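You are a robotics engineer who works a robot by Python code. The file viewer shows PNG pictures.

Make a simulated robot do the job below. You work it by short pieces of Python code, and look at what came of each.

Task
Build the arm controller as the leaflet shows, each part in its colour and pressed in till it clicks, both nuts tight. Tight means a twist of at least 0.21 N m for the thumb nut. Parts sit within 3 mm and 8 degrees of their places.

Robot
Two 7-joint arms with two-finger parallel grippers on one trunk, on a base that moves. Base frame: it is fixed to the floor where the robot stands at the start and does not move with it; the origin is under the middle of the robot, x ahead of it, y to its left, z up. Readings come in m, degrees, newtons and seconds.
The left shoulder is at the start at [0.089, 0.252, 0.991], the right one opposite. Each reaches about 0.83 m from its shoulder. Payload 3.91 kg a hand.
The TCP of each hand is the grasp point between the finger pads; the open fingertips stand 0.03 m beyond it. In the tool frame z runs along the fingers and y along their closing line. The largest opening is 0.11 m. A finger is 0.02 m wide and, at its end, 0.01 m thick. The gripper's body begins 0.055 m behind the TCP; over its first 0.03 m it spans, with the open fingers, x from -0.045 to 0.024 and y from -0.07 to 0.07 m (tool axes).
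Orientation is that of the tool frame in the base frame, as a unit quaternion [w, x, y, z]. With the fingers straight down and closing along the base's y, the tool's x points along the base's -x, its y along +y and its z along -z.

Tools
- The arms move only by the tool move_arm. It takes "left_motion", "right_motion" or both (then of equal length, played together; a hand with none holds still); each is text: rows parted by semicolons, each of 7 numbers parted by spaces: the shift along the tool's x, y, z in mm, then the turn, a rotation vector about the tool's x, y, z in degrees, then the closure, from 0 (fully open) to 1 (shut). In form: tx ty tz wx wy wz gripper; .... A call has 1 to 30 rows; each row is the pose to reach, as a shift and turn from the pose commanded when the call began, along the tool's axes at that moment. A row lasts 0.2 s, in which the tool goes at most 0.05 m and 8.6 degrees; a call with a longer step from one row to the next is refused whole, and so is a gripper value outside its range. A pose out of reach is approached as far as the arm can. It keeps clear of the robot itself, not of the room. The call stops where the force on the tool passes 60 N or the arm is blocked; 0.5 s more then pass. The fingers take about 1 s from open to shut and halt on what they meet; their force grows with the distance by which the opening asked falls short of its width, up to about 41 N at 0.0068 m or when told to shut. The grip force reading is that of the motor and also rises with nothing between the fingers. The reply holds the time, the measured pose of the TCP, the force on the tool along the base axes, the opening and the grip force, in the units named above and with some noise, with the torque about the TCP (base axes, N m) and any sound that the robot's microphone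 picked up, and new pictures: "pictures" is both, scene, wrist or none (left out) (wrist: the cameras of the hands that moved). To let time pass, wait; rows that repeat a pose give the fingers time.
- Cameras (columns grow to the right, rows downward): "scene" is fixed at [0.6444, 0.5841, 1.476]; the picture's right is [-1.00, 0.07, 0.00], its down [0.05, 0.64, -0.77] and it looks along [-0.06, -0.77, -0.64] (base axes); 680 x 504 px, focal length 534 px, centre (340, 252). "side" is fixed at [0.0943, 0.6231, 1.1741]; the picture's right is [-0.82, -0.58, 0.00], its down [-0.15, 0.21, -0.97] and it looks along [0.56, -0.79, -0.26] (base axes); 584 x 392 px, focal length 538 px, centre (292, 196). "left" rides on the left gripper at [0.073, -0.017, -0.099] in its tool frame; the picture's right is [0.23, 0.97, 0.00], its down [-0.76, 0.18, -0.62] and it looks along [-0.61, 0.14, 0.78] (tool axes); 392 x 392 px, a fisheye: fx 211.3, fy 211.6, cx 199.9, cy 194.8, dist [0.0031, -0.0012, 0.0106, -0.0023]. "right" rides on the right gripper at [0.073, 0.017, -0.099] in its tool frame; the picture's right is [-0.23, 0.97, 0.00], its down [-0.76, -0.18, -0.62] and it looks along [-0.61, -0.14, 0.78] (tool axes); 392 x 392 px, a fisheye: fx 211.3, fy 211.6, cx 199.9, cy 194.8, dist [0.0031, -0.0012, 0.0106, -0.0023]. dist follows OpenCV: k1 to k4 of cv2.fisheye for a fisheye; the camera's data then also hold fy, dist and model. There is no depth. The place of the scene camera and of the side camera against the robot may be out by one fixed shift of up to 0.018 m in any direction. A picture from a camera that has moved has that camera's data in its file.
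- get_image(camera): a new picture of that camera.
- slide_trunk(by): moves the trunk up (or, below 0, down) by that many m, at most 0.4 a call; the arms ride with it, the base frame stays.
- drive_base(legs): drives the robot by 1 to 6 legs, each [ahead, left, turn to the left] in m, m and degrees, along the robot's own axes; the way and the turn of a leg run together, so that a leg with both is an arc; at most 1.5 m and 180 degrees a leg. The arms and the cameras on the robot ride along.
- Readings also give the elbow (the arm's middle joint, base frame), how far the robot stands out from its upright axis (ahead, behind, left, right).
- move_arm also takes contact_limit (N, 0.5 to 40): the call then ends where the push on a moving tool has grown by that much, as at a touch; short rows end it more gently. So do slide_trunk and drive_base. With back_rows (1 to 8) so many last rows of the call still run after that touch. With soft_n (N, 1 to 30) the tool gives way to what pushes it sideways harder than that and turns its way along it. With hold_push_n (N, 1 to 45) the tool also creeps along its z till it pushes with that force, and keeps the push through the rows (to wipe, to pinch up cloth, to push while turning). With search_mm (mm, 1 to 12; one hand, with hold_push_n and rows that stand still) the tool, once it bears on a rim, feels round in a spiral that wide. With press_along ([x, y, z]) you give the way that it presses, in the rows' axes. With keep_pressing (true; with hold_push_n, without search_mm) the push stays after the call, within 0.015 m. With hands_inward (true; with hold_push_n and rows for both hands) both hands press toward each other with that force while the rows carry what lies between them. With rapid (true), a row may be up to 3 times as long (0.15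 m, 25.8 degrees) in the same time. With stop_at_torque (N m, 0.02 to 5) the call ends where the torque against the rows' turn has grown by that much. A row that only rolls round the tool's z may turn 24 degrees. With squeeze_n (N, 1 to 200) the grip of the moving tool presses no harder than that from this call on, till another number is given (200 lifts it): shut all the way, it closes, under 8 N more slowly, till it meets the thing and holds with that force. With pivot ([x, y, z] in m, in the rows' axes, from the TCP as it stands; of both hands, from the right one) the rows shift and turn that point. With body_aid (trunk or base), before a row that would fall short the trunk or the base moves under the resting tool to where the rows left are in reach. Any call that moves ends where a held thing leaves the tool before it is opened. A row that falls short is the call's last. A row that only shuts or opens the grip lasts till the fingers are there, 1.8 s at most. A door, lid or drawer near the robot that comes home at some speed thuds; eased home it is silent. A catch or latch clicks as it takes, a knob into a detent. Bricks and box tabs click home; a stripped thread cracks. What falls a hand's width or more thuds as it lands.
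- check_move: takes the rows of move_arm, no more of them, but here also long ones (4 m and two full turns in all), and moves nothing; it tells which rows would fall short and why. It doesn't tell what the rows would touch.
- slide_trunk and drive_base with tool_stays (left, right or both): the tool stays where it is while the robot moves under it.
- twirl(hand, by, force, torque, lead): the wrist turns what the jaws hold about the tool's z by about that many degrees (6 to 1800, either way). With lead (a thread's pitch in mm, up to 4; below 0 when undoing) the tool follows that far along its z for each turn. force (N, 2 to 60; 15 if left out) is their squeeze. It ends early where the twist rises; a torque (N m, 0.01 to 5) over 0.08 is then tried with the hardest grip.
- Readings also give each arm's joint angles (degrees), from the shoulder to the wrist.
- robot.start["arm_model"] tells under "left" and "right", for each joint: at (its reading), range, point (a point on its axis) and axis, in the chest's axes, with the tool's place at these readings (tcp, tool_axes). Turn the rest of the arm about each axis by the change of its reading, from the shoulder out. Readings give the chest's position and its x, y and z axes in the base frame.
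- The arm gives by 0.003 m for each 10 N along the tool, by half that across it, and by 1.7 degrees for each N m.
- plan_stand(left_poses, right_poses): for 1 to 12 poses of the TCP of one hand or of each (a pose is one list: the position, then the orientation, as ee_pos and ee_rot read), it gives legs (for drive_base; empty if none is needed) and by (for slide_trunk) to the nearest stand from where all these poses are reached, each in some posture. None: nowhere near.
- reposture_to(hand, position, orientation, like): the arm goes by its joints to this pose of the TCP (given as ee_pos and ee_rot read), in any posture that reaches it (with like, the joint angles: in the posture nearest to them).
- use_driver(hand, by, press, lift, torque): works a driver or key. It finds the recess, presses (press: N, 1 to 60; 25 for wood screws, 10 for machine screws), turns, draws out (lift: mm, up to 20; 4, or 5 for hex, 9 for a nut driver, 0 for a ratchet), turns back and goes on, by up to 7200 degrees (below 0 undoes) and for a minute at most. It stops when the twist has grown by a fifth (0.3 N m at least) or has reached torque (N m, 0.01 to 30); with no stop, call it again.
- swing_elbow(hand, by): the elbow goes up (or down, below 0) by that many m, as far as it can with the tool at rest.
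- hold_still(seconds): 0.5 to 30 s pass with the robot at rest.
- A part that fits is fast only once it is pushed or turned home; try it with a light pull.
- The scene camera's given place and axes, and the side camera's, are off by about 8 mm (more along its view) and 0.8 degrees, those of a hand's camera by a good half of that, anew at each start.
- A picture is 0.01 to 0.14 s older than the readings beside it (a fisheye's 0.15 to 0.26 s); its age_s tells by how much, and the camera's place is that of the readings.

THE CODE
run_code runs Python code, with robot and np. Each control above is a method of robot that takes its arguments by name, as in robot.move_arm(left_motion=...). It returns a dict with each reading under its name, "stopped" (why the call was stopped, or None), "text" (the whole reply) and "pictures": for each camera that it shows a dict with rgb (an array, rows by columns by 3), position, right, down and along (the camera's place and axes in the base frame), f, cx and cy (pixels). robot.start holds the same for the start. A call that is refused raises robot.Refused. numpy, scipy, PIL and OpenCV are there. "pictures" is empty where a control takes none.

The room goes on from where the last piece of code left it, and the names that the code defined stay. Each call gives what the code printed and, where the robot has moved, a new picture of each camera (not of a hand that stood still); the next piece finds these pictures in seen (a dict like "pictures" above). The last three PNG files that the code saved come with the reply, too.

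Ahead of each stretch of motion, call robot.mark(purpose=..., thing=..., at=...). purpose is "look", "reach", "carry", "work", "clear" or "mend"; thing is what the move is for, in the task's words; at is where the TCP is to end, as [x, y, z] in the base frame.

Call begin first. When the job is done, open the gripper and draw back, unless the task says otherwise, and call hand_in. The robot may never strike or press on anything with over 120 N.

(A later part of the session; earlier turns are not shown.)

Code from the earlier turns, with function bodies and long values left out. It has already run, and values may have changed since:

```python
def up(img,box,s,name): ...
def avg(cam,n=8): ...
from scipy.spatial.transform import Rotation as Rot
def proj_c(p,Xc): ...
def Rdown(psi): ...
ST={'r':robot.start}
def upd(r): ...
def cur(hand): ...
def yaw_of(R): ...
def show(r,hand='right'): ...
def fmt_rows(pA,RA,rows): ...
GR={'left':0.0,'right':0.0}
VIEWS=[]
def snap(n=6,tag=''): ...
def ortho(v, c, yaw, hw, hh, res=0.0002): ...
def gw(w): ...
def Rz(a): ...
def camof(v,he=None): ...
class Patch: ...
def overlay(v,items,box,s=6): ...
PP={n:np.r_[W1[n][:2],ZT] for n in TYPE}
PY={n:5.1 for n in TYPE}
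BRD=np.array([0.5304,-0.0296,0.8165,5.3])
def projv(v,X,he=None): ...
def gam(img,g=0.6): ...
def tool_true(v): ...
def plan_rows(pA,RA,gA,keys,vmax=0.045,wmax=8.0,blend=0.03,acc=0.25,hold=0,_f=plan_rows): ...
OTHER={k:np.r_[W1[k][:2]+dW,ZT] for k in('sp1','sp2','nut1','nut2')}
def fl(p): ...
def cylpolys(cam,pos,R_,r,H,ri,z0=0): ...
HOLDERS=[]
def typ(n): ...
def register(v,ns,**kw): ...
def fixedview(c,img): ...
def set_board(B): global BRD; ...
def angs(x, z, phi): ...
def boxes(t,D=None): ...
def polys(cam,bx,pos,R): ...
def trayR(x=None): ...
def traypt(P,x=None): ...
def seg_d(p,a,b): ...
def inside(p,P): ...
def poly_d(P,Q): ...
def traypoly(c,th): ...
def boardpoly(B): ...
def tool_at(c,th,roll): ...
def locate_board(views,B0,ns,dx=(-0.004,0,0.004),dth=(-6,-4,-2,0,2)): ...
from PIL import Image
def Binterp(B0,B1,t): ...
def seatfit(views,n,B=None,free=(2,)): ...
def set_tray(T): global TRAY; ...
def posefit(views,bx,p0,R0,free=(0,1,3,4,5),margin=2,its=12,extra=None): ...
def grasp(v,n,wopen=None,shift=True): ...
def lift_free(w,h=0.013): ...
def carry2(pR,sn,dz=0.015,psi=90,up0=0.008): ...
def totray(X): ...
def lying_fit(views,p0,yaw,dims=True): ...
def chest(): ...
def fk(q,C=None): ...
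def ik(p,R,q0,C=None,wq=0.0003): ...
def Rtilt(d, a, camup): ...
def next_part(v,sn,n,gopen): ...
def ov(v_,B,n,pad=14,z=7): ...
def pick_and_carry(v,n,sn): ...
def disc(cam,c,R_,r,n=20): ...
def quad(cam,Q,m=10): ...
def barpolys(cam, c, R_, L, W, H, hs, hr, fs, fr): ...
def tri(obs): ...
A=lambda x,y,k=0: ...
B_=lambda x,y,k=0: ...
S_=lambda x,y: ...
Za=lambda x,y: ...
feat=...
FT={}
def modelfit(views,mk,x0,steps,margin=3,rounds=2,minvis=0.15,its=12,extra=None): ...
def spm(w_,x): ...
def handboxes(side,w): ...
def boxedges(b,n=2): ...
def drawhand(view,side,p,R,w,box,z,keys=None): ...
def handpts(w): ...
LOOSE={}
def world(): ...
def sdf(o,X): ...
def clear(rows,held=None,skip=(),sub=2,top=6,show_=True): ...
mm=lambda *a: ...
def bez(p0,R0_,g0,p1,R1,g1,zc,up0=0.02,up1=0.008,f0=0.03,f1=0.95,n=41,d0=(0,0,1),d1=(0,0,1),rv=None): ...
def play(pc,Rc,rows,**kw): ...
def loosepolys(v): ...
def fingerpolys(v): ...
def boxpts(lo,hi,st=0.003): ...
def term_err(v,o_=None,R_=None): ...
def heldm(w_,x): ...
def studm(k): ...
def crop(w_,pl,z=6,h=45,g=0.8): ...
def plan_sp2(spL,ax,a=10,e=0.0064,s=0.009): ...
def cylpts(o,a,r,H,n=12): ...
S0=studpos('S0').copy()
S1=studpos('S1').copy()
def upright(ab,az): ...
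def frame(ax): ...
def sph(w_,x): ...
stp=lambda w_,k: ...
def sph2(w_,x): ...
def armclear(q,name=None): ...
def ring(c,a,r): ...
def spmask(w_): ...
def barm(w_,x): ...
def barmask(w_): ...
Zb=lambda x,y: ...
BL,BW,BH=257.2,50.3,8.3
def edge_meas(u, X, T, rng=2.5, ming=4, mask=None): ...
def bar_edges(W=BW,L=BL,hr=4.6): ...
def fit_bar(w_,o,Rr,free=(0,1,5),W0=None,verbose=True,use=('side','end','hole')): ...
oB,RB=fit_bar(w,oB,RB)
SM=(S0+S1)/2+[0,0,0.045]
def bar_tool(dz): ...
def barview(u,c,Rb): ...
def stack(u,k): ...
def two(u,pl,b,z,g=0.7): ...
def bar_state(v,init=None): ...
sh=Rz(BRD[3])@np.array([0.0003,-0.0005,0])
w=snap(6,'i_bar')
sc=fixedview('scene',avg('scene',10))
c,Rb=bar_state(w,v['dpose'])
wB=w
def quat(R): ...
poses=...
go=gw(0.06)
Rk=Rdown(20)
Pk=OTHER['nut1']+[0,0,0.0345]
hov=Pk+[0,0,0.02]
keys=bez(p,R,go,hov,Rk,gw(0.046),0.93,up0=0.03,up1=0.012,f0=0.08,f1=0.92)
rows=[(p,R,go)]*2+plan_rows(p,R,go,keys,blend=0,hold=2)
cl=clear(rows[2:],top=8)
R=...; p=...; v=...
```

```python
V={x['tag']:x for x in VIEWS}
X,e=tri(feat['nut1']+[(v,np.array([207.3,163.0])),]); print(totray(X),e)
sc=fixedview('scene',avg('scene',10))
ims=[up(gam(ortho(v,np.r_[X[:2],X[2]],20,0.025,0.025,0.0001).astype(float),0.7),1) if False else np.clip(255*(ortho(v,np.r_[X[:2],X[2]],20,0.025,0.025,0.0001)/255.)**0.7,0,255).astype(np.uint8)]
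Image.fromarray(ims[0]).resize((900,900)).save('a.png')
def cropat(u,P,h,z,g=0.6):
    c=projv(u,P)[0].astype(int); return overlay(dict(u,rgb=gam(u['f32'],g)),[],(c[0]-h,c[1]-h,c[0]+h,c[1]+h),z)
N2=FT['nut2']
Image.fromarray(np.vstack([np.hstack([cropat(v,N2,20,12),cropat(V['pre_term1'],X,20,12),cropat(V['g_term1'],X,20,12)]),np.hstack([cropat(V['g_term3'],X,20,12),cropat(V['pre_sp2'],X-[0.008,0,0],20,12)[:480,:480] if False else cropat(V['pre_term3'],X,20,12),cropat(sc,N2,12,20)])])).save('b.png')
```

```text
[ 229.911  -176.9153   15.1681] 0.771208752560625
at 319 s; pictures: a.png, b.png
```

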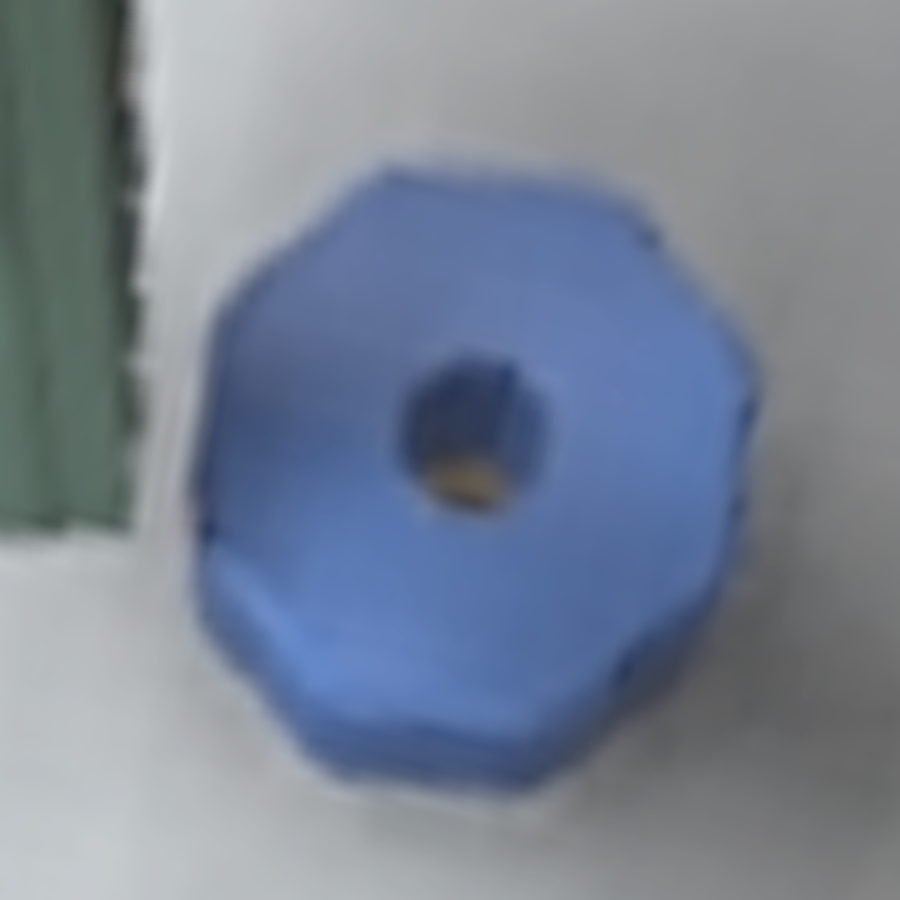

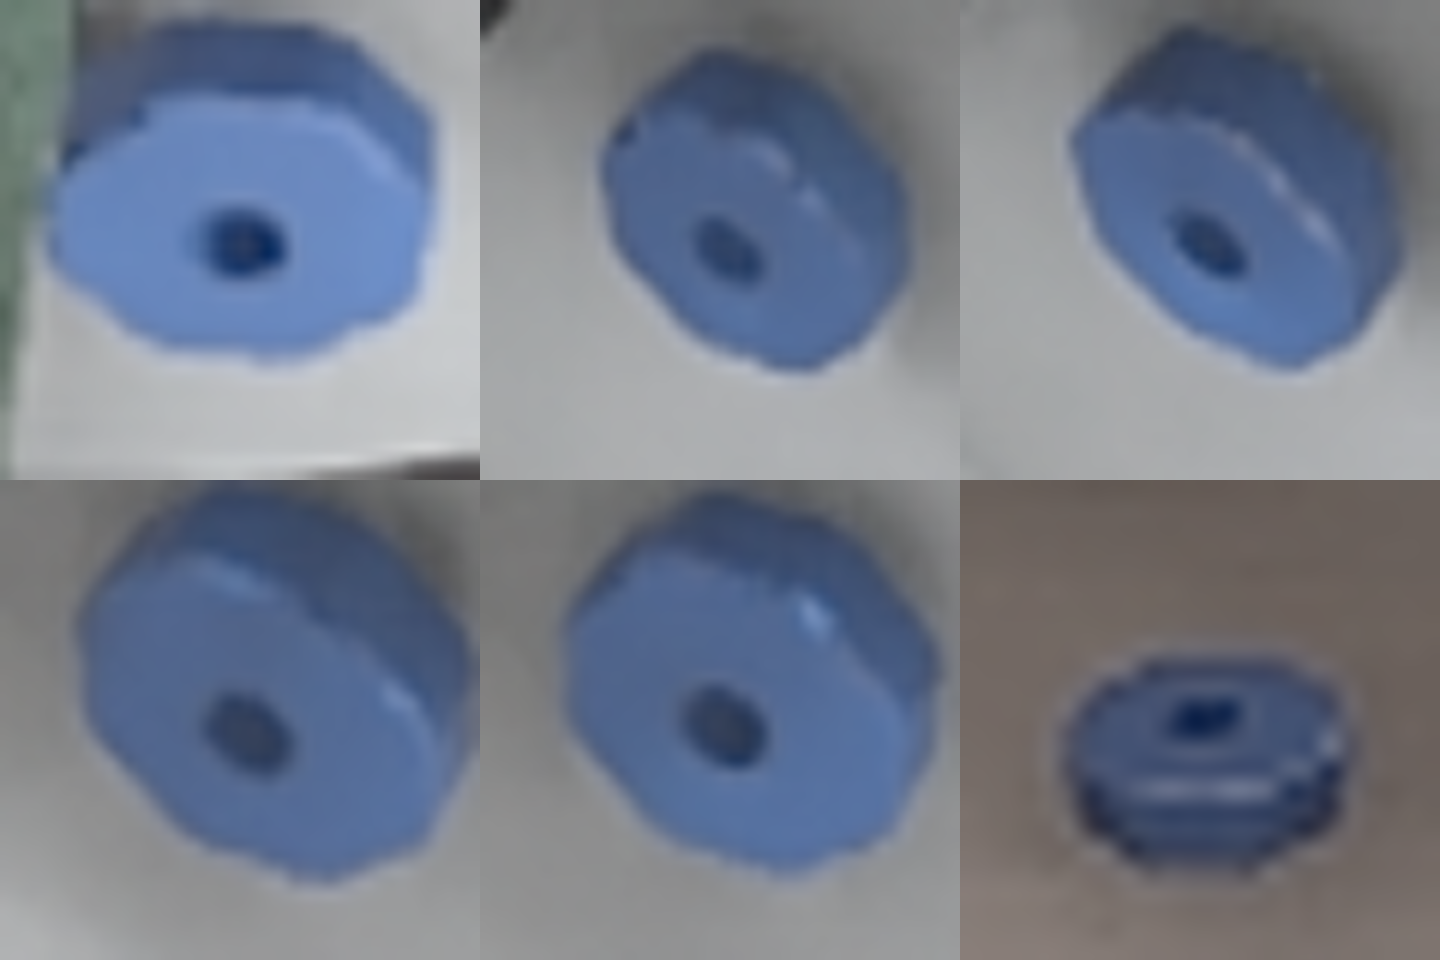

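```python
def nutpolys(cam,pos,R_,af,z0,H,ri):
    intr,t,Rc=cam; a=np.radians(22.5+45*np.arange(8)); r=af/2/np.cos(np.pi/8)
    rg=lambda z:np.c_[r*np.cos(a),r*np.sin(a),np.full(8,z)]@R_.T/1000+pos
    pj=lambda X:proj_c(intr,(X-t)@Rc); B=rg(z0);T=rg(H); out=[]
    for i in range(8):
        j=(i+1)%8; nrm=R_@np.array([np.cos(a[i]+np.pi/8),np.sin(a[i]+np.pi/8),0])
        if np.dot(t-B[i],nrm)>0: out.append((('s',i),pj(np.array([B[i],B[j],T[j],T[i]]))))
    out.append((('top',),pj(T))); out.append((('hole',),disc(cam,pos+R_[:,2]*H/1000,R_,ri))); return out
nutm=lambda w_,x:nutpolys(camof(w_),traypt((x[0],x[1],0)),Rz(x[2]),x[3],x[4],x[5],x[6])
def bestyaw(u,x):
    cs=[]
    for a in np.arange(0,45,3):
        y=list(x); y[2]=a; pl=nutm(u,y); P=Patch(u,pl,margin=2); cs.append(np.mean(P.res(pl)**2))
    return np.arange(0,45,3)[np.argmin(cs)]
x=[230.3,-178,0,30,4,14.5,4]; x[2]=bestyaw(v,x)
N1=modelfit([v,V['pre_term3'],V['g_term3'],V['pre_term1'],V['g_term1'],V['pre_sp2']],nutm,x,[0.2,0.2,1,0.3,0.3,0.2,0.2],margin=2,rounds=3,minvis=0.8)
x=[306,-199,0,*N1[3:]]; x[2]=bestyaw(v,x)
N2=modelfit([v,V['pre_term3'],V['pre_term1'],sc],lambda w_,y:nutm(w_,[*y,*N1[3:]]),x[:3],[0.2,0.2,1],margin=2,rounds=3,minvis=0.7); N2=np.r_[N2,N1[3:]]
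Image.fromarray(np.hstack([crop(v,nutm(v,N1),8,28,0.7),crop(v,nutm(v,N2),8,28,0.7),crop(V['g_term3'],nutm(V['g_term3'],N1),8,28,0.7)])).save('a.png')
```

```text
fit [ 229.95 -176.82   15.61   30.05    4.77   14.95    4.13] rms 6.3 ['pre_nut1', 'pre_term3', 'g_term3', 'pre_term1', 'g_term1', 'pre_sp2']
fit [ 305.37 -198.22   42.68] rms 5.7 ['pre_nut1', 'pre_term3', 'pre_term1', 'scene_now']
at 319 s; pictures: a.png
```

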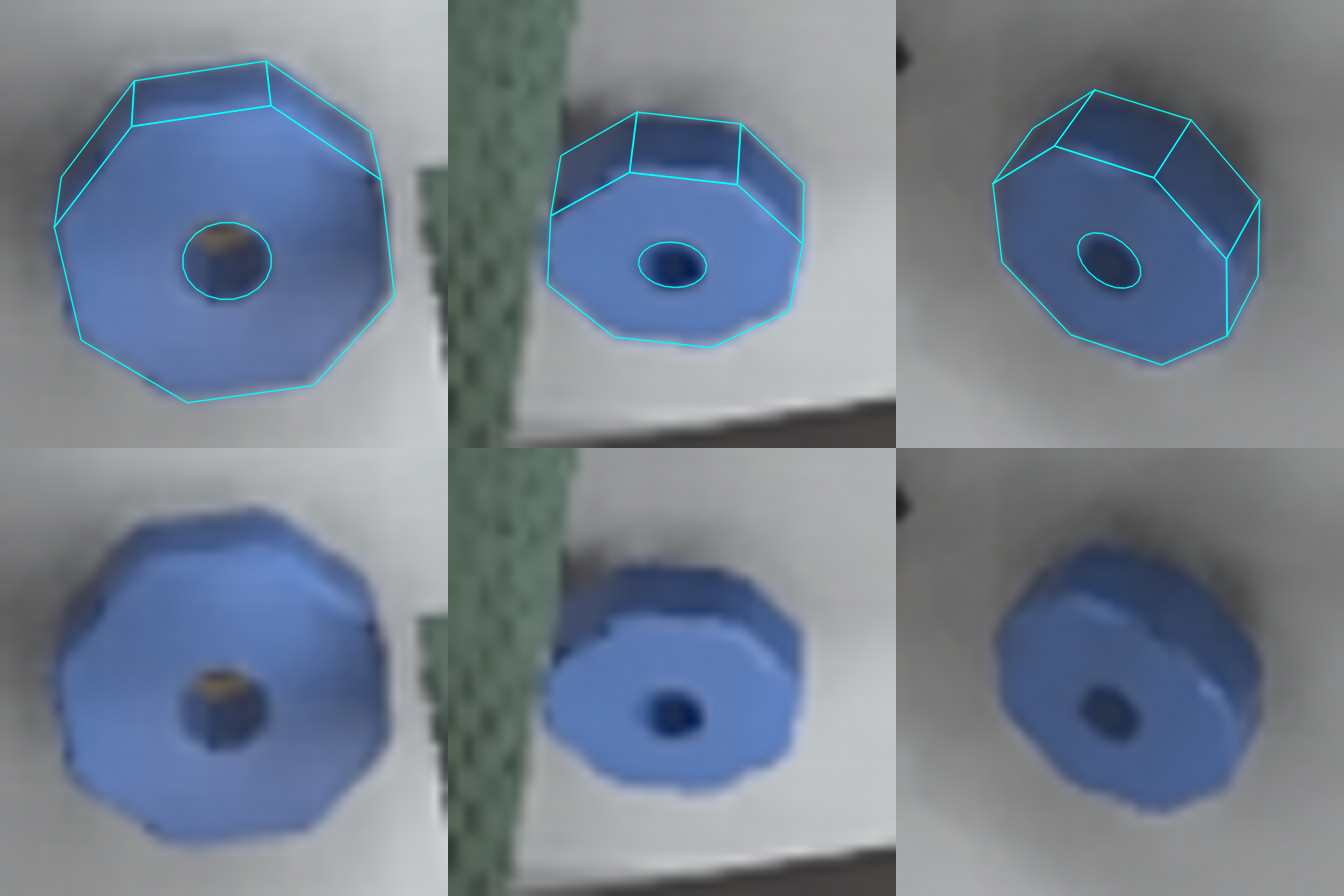

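```python
for k,N in(('nut1',N1),('nut2',N2)):
    OTHER[k]=traypt((N[0],N[1],0)); LOOSE[k]=('c',OTHER[k]+[0,0,0.0075],np.eye(3),mm(16.3,7.5))
NAF,NZ0,NH=30.05,4.8,15.0
def grip_nut(v,k,yaw):
    Rk=Rdown(yaw); Pk=OTHER[k]+[0,0,0.0355]; p,R=tool_true(v); g=GR['right']
    robot.mark(purpose='reach',thing='blue thumb nut',at=fl(Pk))
    rows=plan_rows(p,R,g,[(np.r_[Pk[:2],p[2]-0.007],Rk,g),(Pk,Rk,g)],vmax=0.015,blend=0.004,hold=1)+[(Pk,Rk,1)]
    r=play(p,R,rows)
    w=snap(8,'g_'+k); register(w,HOLDERS,sp=0.003,sr=0.2,rounds=2,store=False,init=v['dpose']); p,R=tool_true(w); print((p-Pk)*1000,np.degrees(Rot.from_matrix(R@Rk.T).as_rotvec()))
    mk=lambda u,x:nutpolys(camof(u),OTHER[k]+np.r_[x[:2],0]/1000,Rz(yaw+x[2]),NAF,NZ0,NH,4.13)
    x=modelfit([w],mk,[0,0,0],[0.2,0.2,1],margin=2)
    o=R.T@(OTHER[k]+np.r_[x[:2],0]/1000-p); print('in hand',o*1000,R.T@[0,0,1.])
    Image.fromarray(crop(w,mk(w,x),9,34,0.7)).save('a.png')
    return w,o,R.T@Rz(yaw+x[2])
w,oN,RN=grip_nut(v,'nut1',N1[2])
```

```text
6 rows: every row is in reach
t 320.3 stop None p [ 0.7267 -0.4819  0.8385] yaw 15.87 tilt [0.1  0.13] F [-0.6, 0.0, -0.3] M [-0.01, -0.01, 0.0] w 0.029 gf 40.7
   q [110.7, 56.4, -83.2, 60.1, 86.1, -85.7, -8.3] elb [0.4207, -0.4929, 1.0534] chest [0.1598, 0.0036, 1.0966]
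   >> right joints allow a turn about the tool's z of: [180.0, -160.0]
   >> stops so far: 1
reg g_nut1 d [-0.4  0.8 -1. ] [-0.06  0.09 -0.27] H_fuseO(0.0,0.0) H_term1(-0.1,0.0) H_term3(-0.2,-0.0) H_rel1(0.1,0.1) H_rel2(0.1,-0.0) H_pur1(0.1,-0.0)
[-0.0026 -0.219   0.2324] [ 0.0742 -0.0753  0.0958]
fit [-0.3  -0.13 -1.04] rms 7.7 ['g_nut1']
in hand [ 0.3173  0.1313 35.7321] [-0.0016  0.0009 -1.    ]
at 320 s; pictures: scene, right, side, a.png
```

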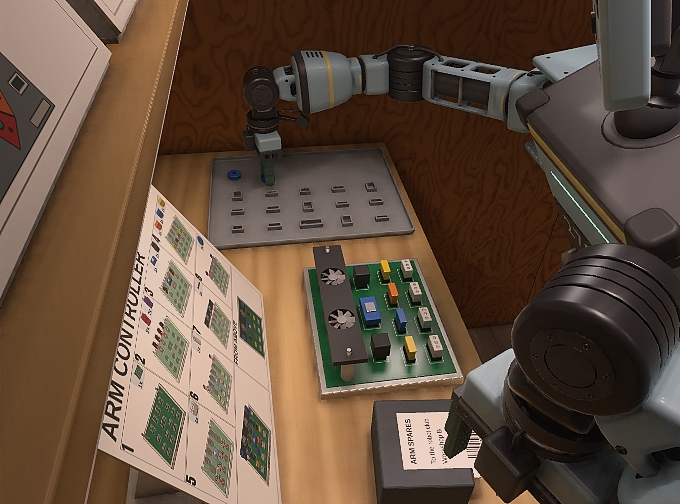

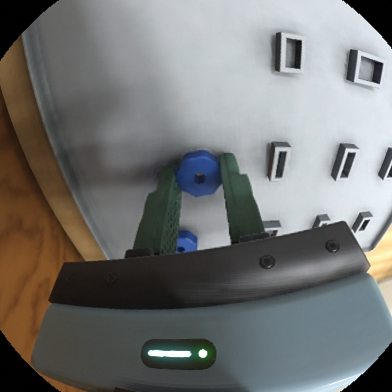

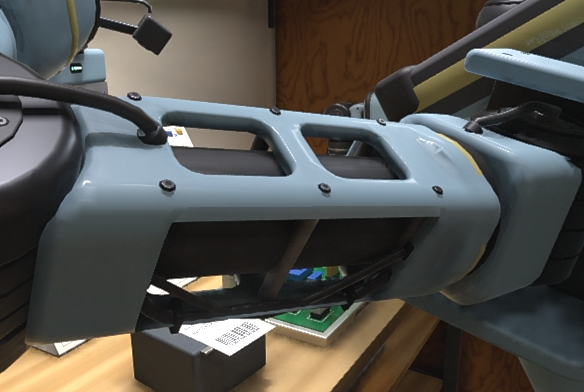

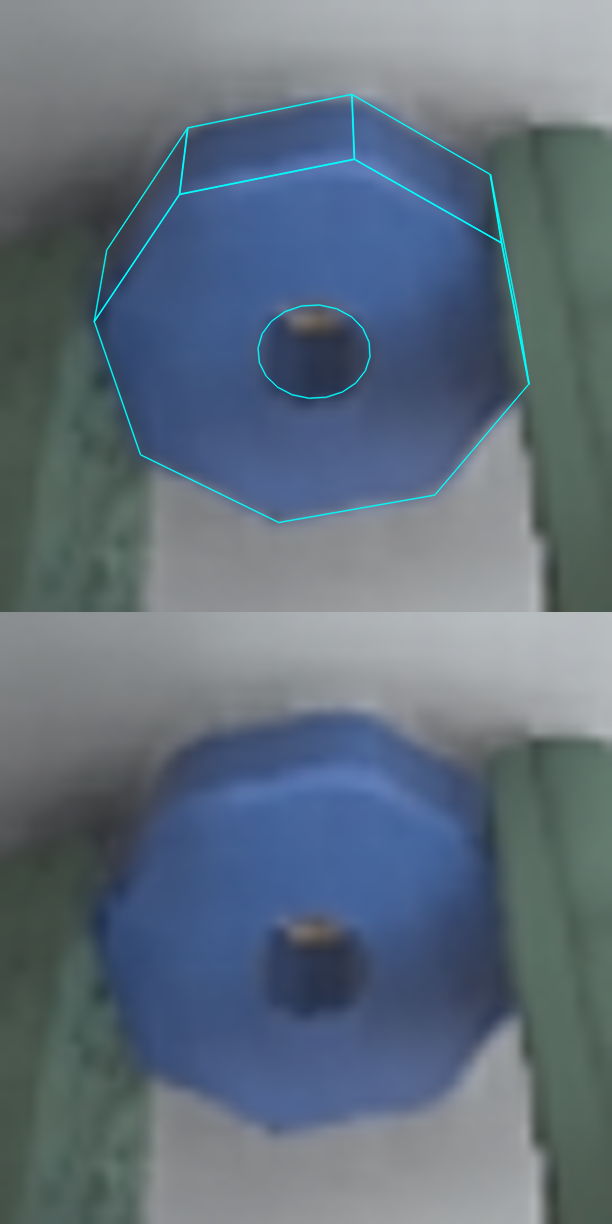

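```python
def carry_nut(w,k,S,psi=95,dz=0.067):
    global heldN
    LOOSE.pop(k,None); p,R=tool_true(w)
    heldN=(np.vstack([cylpts(oN+[0,0,-0.0048],np.array([0,0,-1.]),0.0163,0.0102),cylpts(oN,np.array([0,0,-1.]),0.007,0.005)]),0.029)
    Rp=Rdown(psi); Pp=S-Rp@oN; hov=Pp+[0,0,dz]
    keys=bez(p,R,1,hov,Rp,1,0.955,up0=0.02,up1=0.008,f0=0.02,f1=0.93)
    rows=plan_rows(p,R,1,keys,blend=0,hold=2); cl=clear(rows[1:],held=heldN,top=6)
    if cl<0.004: return None
    robot.mark(purpose='carry',thing='blue thumb nut',at=fl(Pp+[0,0,0.061]))
    r=play(p,R,rows); return None if r is None else snap(8,'h_'+k)
def nut_state(v,S,ns,init=None,sc=None,fit=True):
    register(v,ns,sp=0.003,sr=0.15,rounds=3,store=False,minvis=0.75,init=init); p,R=tool_true(v); c=p+R@oN; Rn=R@RN
    print('nut underside - stud foot',((c-S)*1000).round(2),'tilt',np.degrees(-R[:2,2]).round(2),'axis at nut',((p+R@[0,0,oN[2]]-S)*1000).round(2)[:2])
    if fit: modelfit([v],lambda u,x:nutpolys(camof(u),c+R@np.r_[x[:2],0]/1000,Rn,NAF,NZ0,NH,4.13),[0,0],[0.2,0.2],margin=2)
    return c,Rn
v=carry_nut(w,'nut1',S1)
ns1=['T0','T1','T2','T3','F0','F1','F2','F3','M0','M1','M2']
c,Rn=nut_state(v,S1,ns1); sc=fixedview('scene',avg('scene',10))
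barnow=lambda u:barview(u,SM+[0,0,0.0012],Rz(BRD[3]+90))
Image.fromarray(overlay(dict(v,rgb=gam(v['f32'],0.7)),[polys(camof(v),boxes(typ(k)),PP[k],Rz(PY[k])) for k in ns1]+[barnow(v),stack(v,'S1'),nutpolys(camof(v),c,Rn,NAF,NZ0,NH,4.13)],(80,0,392,250),4)).save('a.png')
Image.fromarray(two(sc,[barnow(sc),stack(sc,'S1'),nutpolys(camof(sc),c,Rn,NAF,NZ0,NH,4.13)],(320,315,380,385),11,0.55)).save('b.png')
```

```text
clear: held-S1 6.3@16 | held-bar 12.5@16 | tip+-S1 14.5@16 | tip--S1 14.7@16 | tip+-bar 16.7@16 | tip--bar 16.7@16
20 rows: every row is in reach
t 324.4 stop None p [0.5841 0.082  0.9223] yaw 95.27 tilt [-0.08  0.08] F [-0.1, 0.2, 0.5] M [-0.01, 0.01, 0.0] w 0.029 gf 41.1
   q [118.9, 4.3, -83.5, 85.5, 87.9, -96.2, -10.3] elb [0.5269, -0.2185, 1.0783] chest [0.1605, 0.0032, 1.0982]
   >> right joints allow a turn about the tool's z of: [180.0, -160.0]
   >> stops so far: 1
reg h_nut1 d [-1.2  0.7  0.7] [-0.03  0.06 -0.26] T2(0.2,0.0) T3(0.0,0.1) F2(0.0,0.2) F3(-0.1,0.1) M2(-0.1,-0.4)
nut underside - stud foot [-2.    0.61 68.9 ] tilt [ 0.13 -0.04] axis at nut [-1.9   0.93]
fit [-0.01 -0.13] rms 6.3 ['h_nut1']
at 324 s; pictures: scene, right, side, a.png, b.png
```

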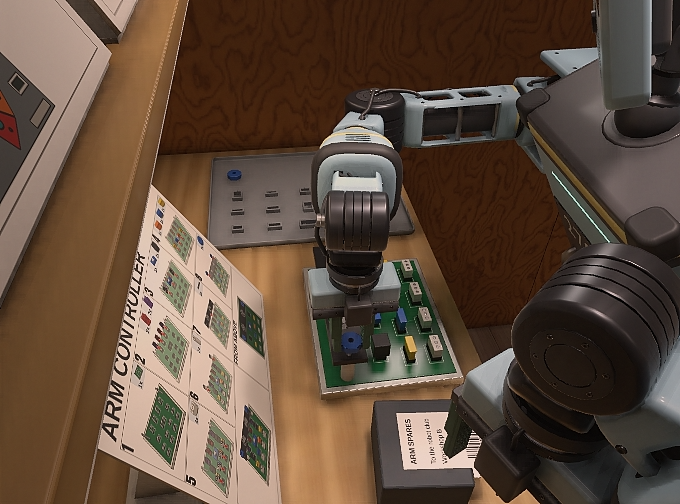

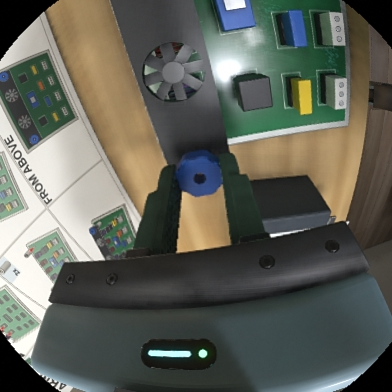

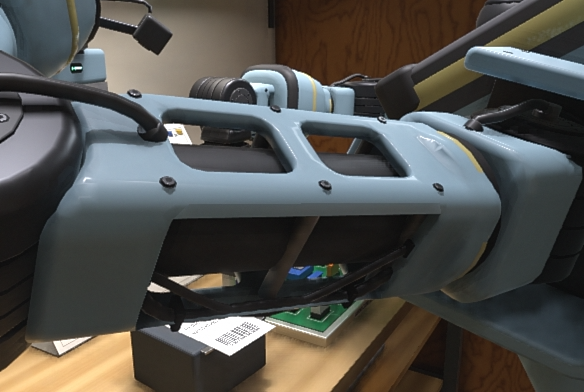

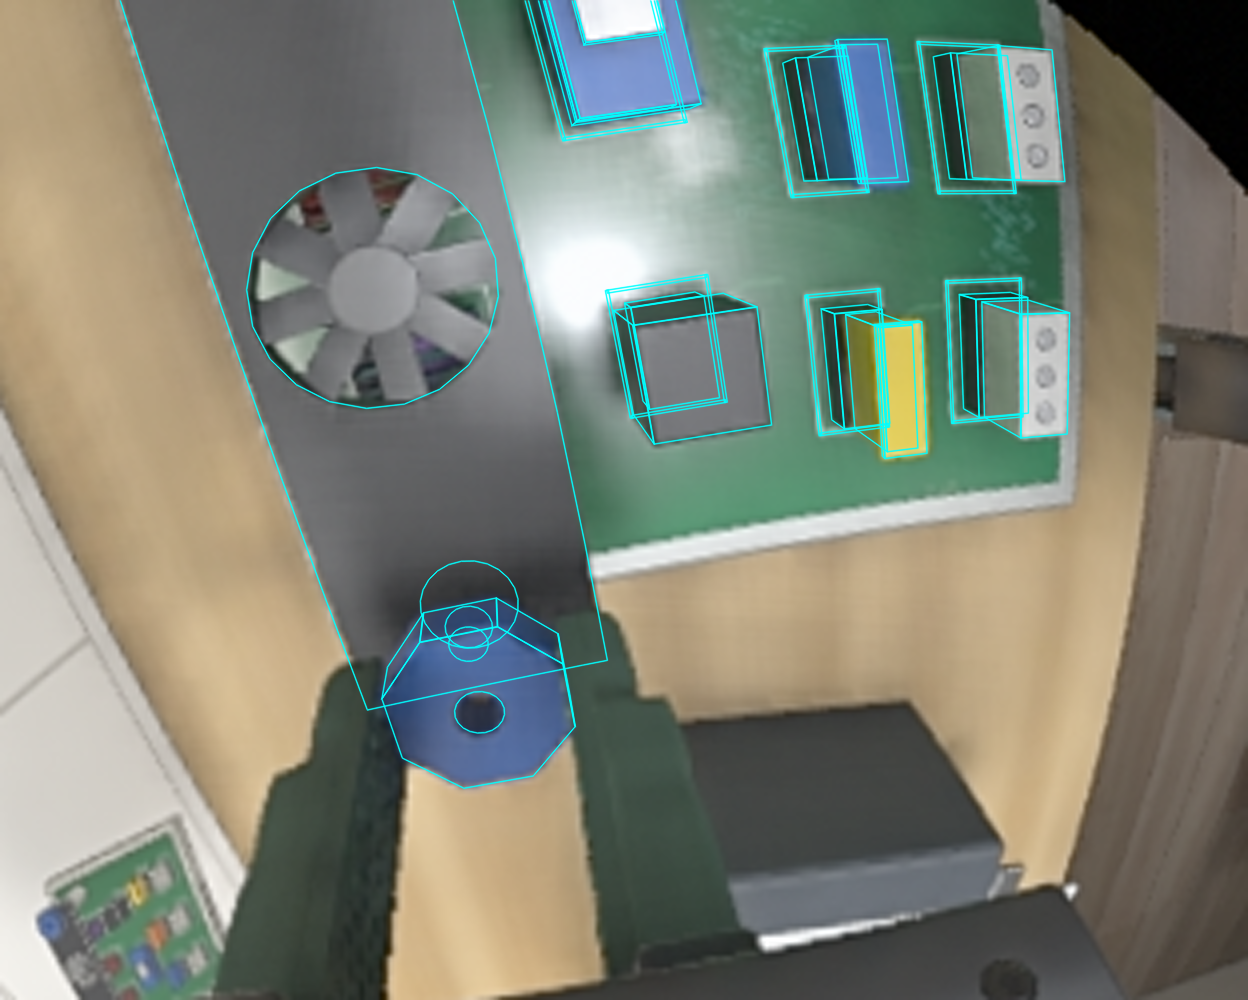

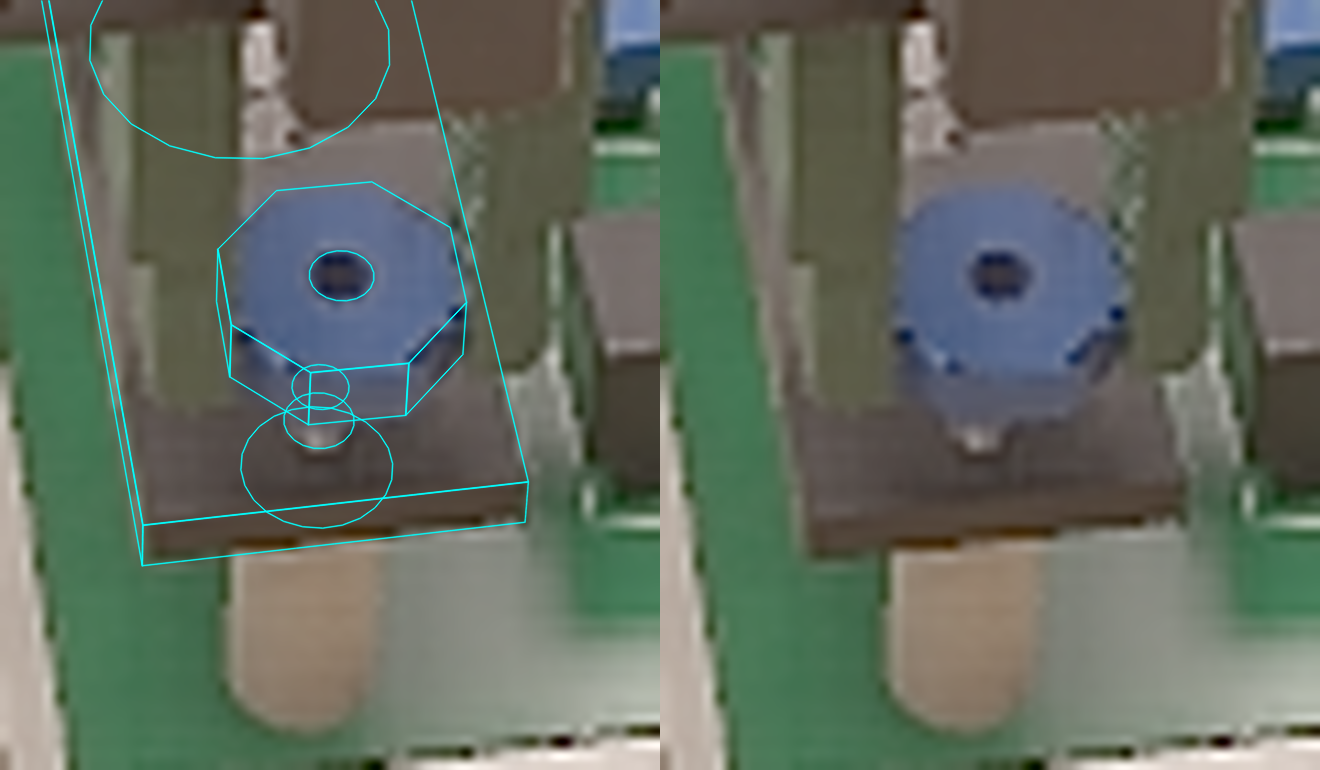

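```python
S1c=S1+[0.0002,0,0]; Rp=Rdown(95); Pp=S1c-Rp@oN; p,R=tool_true(v)
robot.mark(purpose='carry',thing='blue thumb nut onto the left stud',at=fl(Pp+[0,0,0.060]))
rows=[(Pp+[0,0,z],Rp,1) for z in(0.066,0.064,0.0625,0.061,0.0595,0.058,0.0565)]
r=play(p,R,rows,contact_limit=4)
w=snap(8,'t_nut1'); c,Rn=nut_state(w,S1c,ns1,v['dpose']); sc=fixedview('scene',avg('scene',10))
Image.fromarray(two(sc,[barnow(sc),stack(sc,'S1'),nutpolys(camof(sc),c,Rn,NAF,NZ0,NH,4.13)],(320,315,380,385),11,0.55)).save('b.png')
```

```text
7 rows: every row is in reach
t 326.1 stop stopped in row 6 (right hand): the force on the tool changed by as much as was asked; the commanded pose now lies on the row's line, as far along as the tool got p [0.5857 0.084  0.9133] yaw 95.11 tilt [0.16 0.01] F [-0.3, -0.6, -0.5] M [0.01, -0.05, -0.03] w 0.029 gf 40.8
   q [119.1, 4.3, -85.0, 85.3, 87.8, -94.7, -10.2] elb [0.5316, -0.2165, 1.0785] chest [0.1606, 0.0032, 1.0977]
   >> right joints allow a turn about the tool's z of: [180.0, -160.0]
   >> stops so far: 1
   >> stopped in row 6 (right hand): the force on the tool changed by as much as was asked; the commanded pose now lies on the row's line, as far along as the tool got
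reg t_nut1 d [-1.5 -1.9  0.3] [-0.    0.02  0.06] T2(0.0,-0.1) T3(0.1,-0.1) F2(-0.1,0.1) F3(-0.0,0.1) M2(0.0,-0.1)
nut underside - stud foot [ 0.14 -0.74 60.09] tilt [-0.1  -0.14] axis at nut [ 0.25 -0.42]
fit [ 0.06 -0.13] rms 6.5 ['t_nut1']
at 326 s; pictures: scene, right, side, b.png
```

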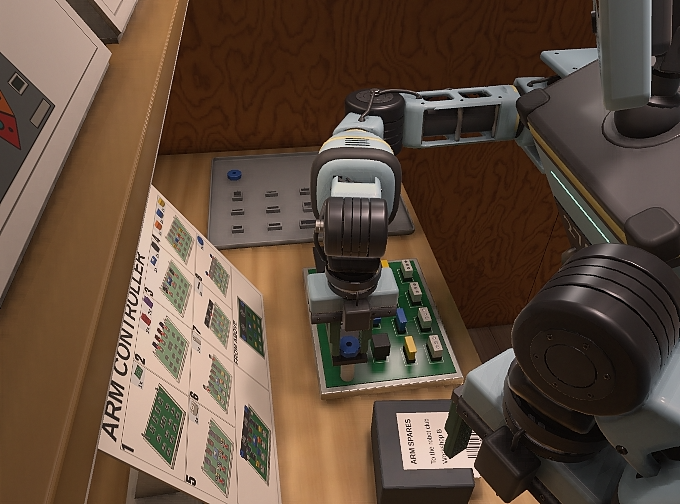

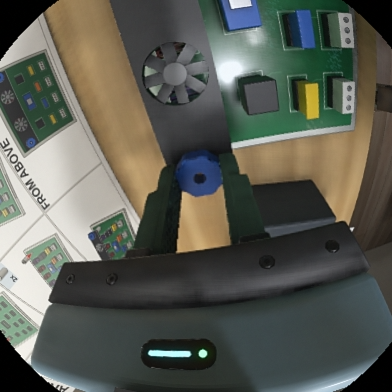

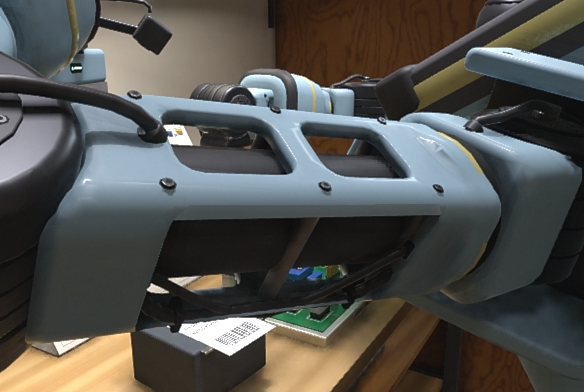

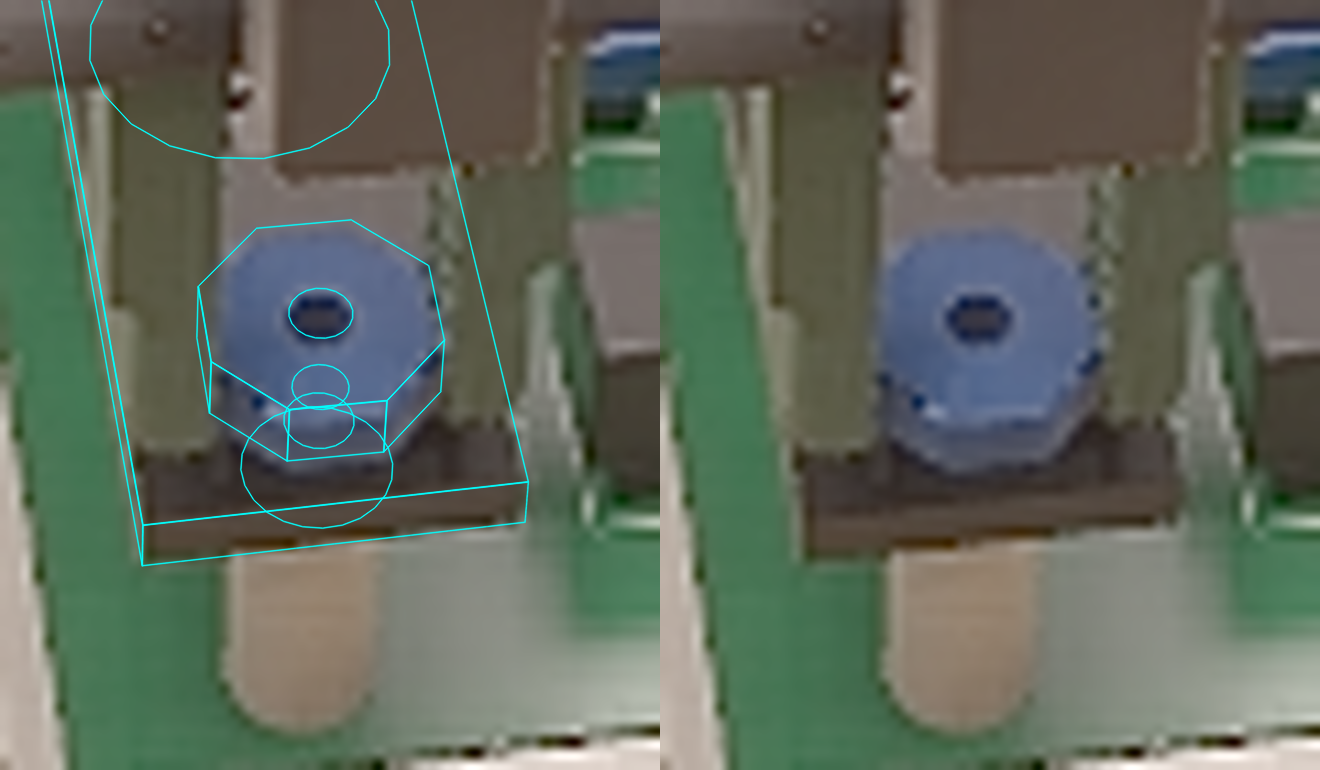

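```python
robot.mark(purpose='work',thing='screw the blue thumb nut onto the left stud',at=fl(Pp+[0,0,0.0545]))
z0=ST['r']['right_ee_pos'][2]
txt=';'.join('-0.3 0 0 0 0 %.1f 1'%a for a in(0,8,28,50,72,94,116,138,158,172))
print(robot.check_move(right_motion=txt)['text'])
r=upd(robot.move_arm(right_motion=txt,hold_push_n=5,stop_at_torque=0.15,pictures='none')); show(r); print('dz',(r['right_ee_pos'][2]-z0)*1000)
w=snap(6,'s_nut1'); sc=fixedview('scene',avg('scene',10))
nutsc=lambda sc,S,x0,yaw:modelfit([sc],lambda u,x:nutpolys(camof(u),S+[x[0]/1000,0,x[1]/1000],Rz(yaw),NAF,NZ0,NH,4.13)[-2:],x0,[0.2,0.2],margin=1)
Image.fromarray(two(sc,[barnow(sc),nutpolys(camof(sc),S1c+[0,0,0.059],Rz(yaw_of(cur('right')[1])),NAF,NZ0,NH,4.13)],(320,315,380,385),11,0.55)).save('b.png')
```

```text
every row is in reach
t 328.9 stop None p [0.5866 0.0828 0.9132] yaw -76.93 tilt [-0.07 -0.09] F [0.0, -5.2, 4.2] M [0.0, -0.02, 0.03] w 0.029 gf 40.9
   q [111.5, 3.1, -75.7, 85.0, 79.5, -102.9, 160.6] elb [0.5213, -0.211, 1.0398] chest [0.1601, 0.0027, 1.0977]
   >> right joints allow a turn about the tool's z of: [10.0, -330.0]
   >> stops so far: 1
dz -0.09999999999998899
at 329 s; pictures: scene, right, side, b.png
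```

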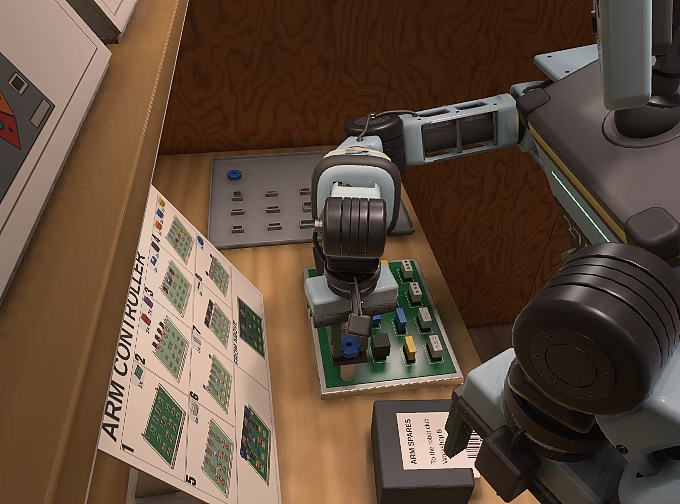

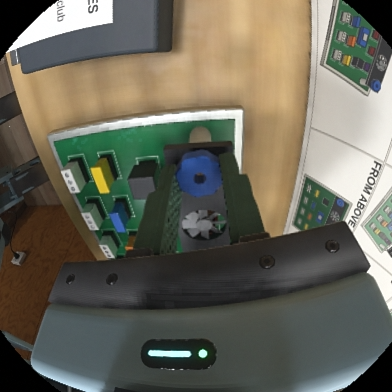

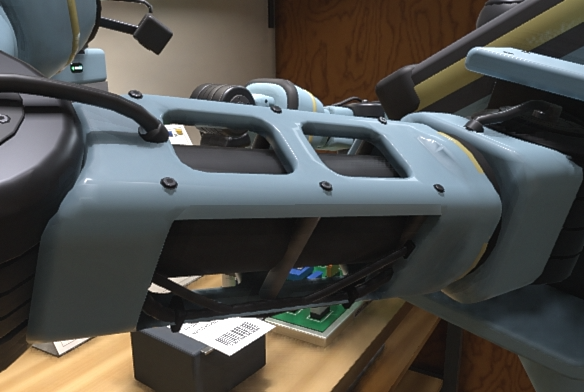

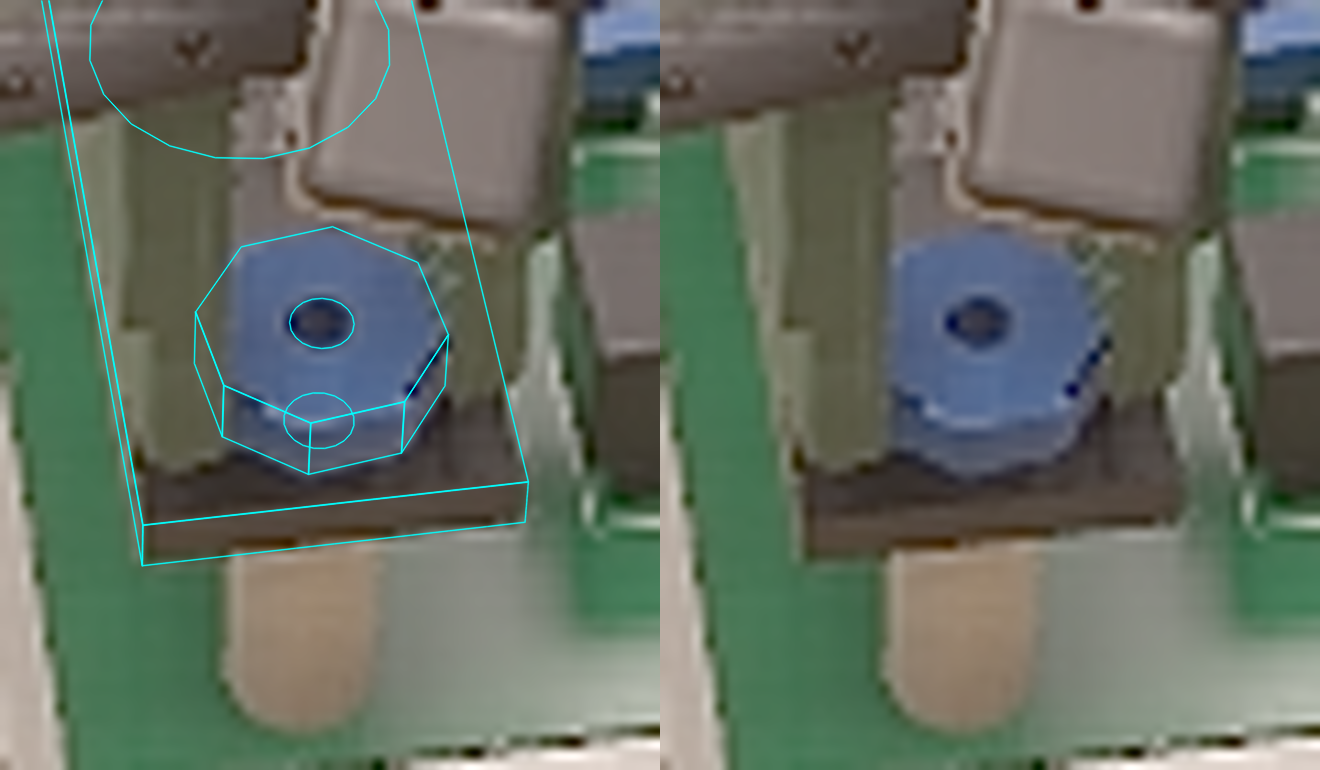

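```python
c,Rn=nut_state(w,S1c,ns1)
p,R=cur('right'); d=R.T@np.array([0,-0.9,4.0])
txt=';'.join(['%.2f %.2f %.2f 0 0 0 1'%tuple(d)]*3)
r=upd(robot.move_arm(right_motion=txt,pictures='none')); show(r); print(r['right_mean force'])
```

```text
reg s_nut1 d [ 1.2 -0.6  1.9] [0.08 0.05 1.52] T1(0.4,-0.0) T2(0.2,0.2) T3(-0.2,0.4) F2(0.0,-0.3) F3(-0.2,-0.3)
nut underside - stud foot [ 1.1  -0.47 59.68] tilt [0.11 0.13] axis at nut [ 1.05 -0.81]
fit [ 0.05 -0.07] rms 6.1 ['s_nut1']
t 329.6 stop None p [0.5866 0.0828 0.9132] yaw -77.09 tilt [-0.07 -0.09] F [-1.7, -4.4, -5.9] M [0.02, -0.05, 0.03] w 0.029 gf 41.2
   q [111.5, 3.1, -75.7, 85.2, 79.4, -103.0, 160.8] elb [0.5256, -0.2134, 1.0392] chest [0.1611, 0.0032, 1.0967]
   >> right joints allow a turn about the tool's z of: [10.0, -330.0]
   >> stops so far: 1
[-1.6, -2.95, -4.46]
at 330 s; pictures: scene, side
```

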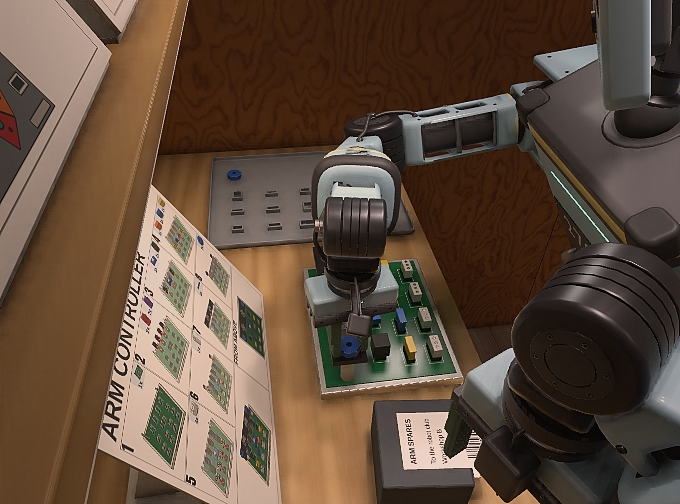

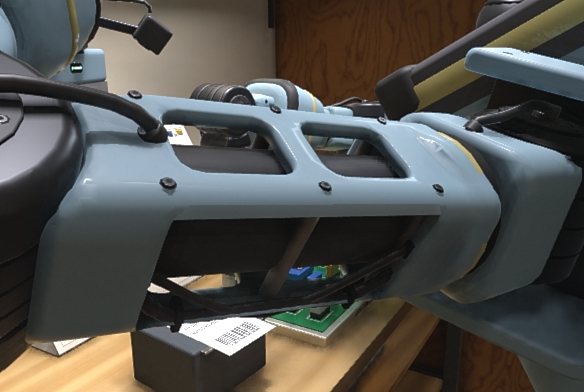

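```python
Bk=BRD.copy(); sc=fixedview('scene',avg('scene',8))
locate_board([sc],Bk,['T0','T1','T2','T3','F0','F1','F2','F3'],dx=(0,),dth=(-1,0,1)); set_board(Bk)
w=snap(6,'s2_nut1'); c,Rn=nut_state(w,S1c,ns1,w.get('dpose'))
Image.fromarray(overlay(dict(w,rgb=gam(w['f32'],0.7)),[polys(camof(w),boxes(typ(k)),PP[k],Rz(PY[k])) for k in ns1]+[barnow(w),nutpolys(camof(w),c,Rn,NAF,NZ0,NH,4.13)],(40,90,290,270),5.5)).save('a.png')
```

```text
board [ 0.5325 -0.0356  0.8186  4.8446] rms 0.83 8
reg s2_nut1 d [ 2.3 -0.   1.3] [-0.01  0.02  0.05] T2(0.0,0.0) T3(-0.1,0.2) F3(0.0,-0.2)
nut underside - stud foot [ 0.29 -0.07 59.17] tilt [0.05 0.24] axis at nut [ 0.23 -0.41]
fit [ 0.04 -0.08] rms 5.8 ['s2_nut1']
at 330 s; pictures: a.png
```

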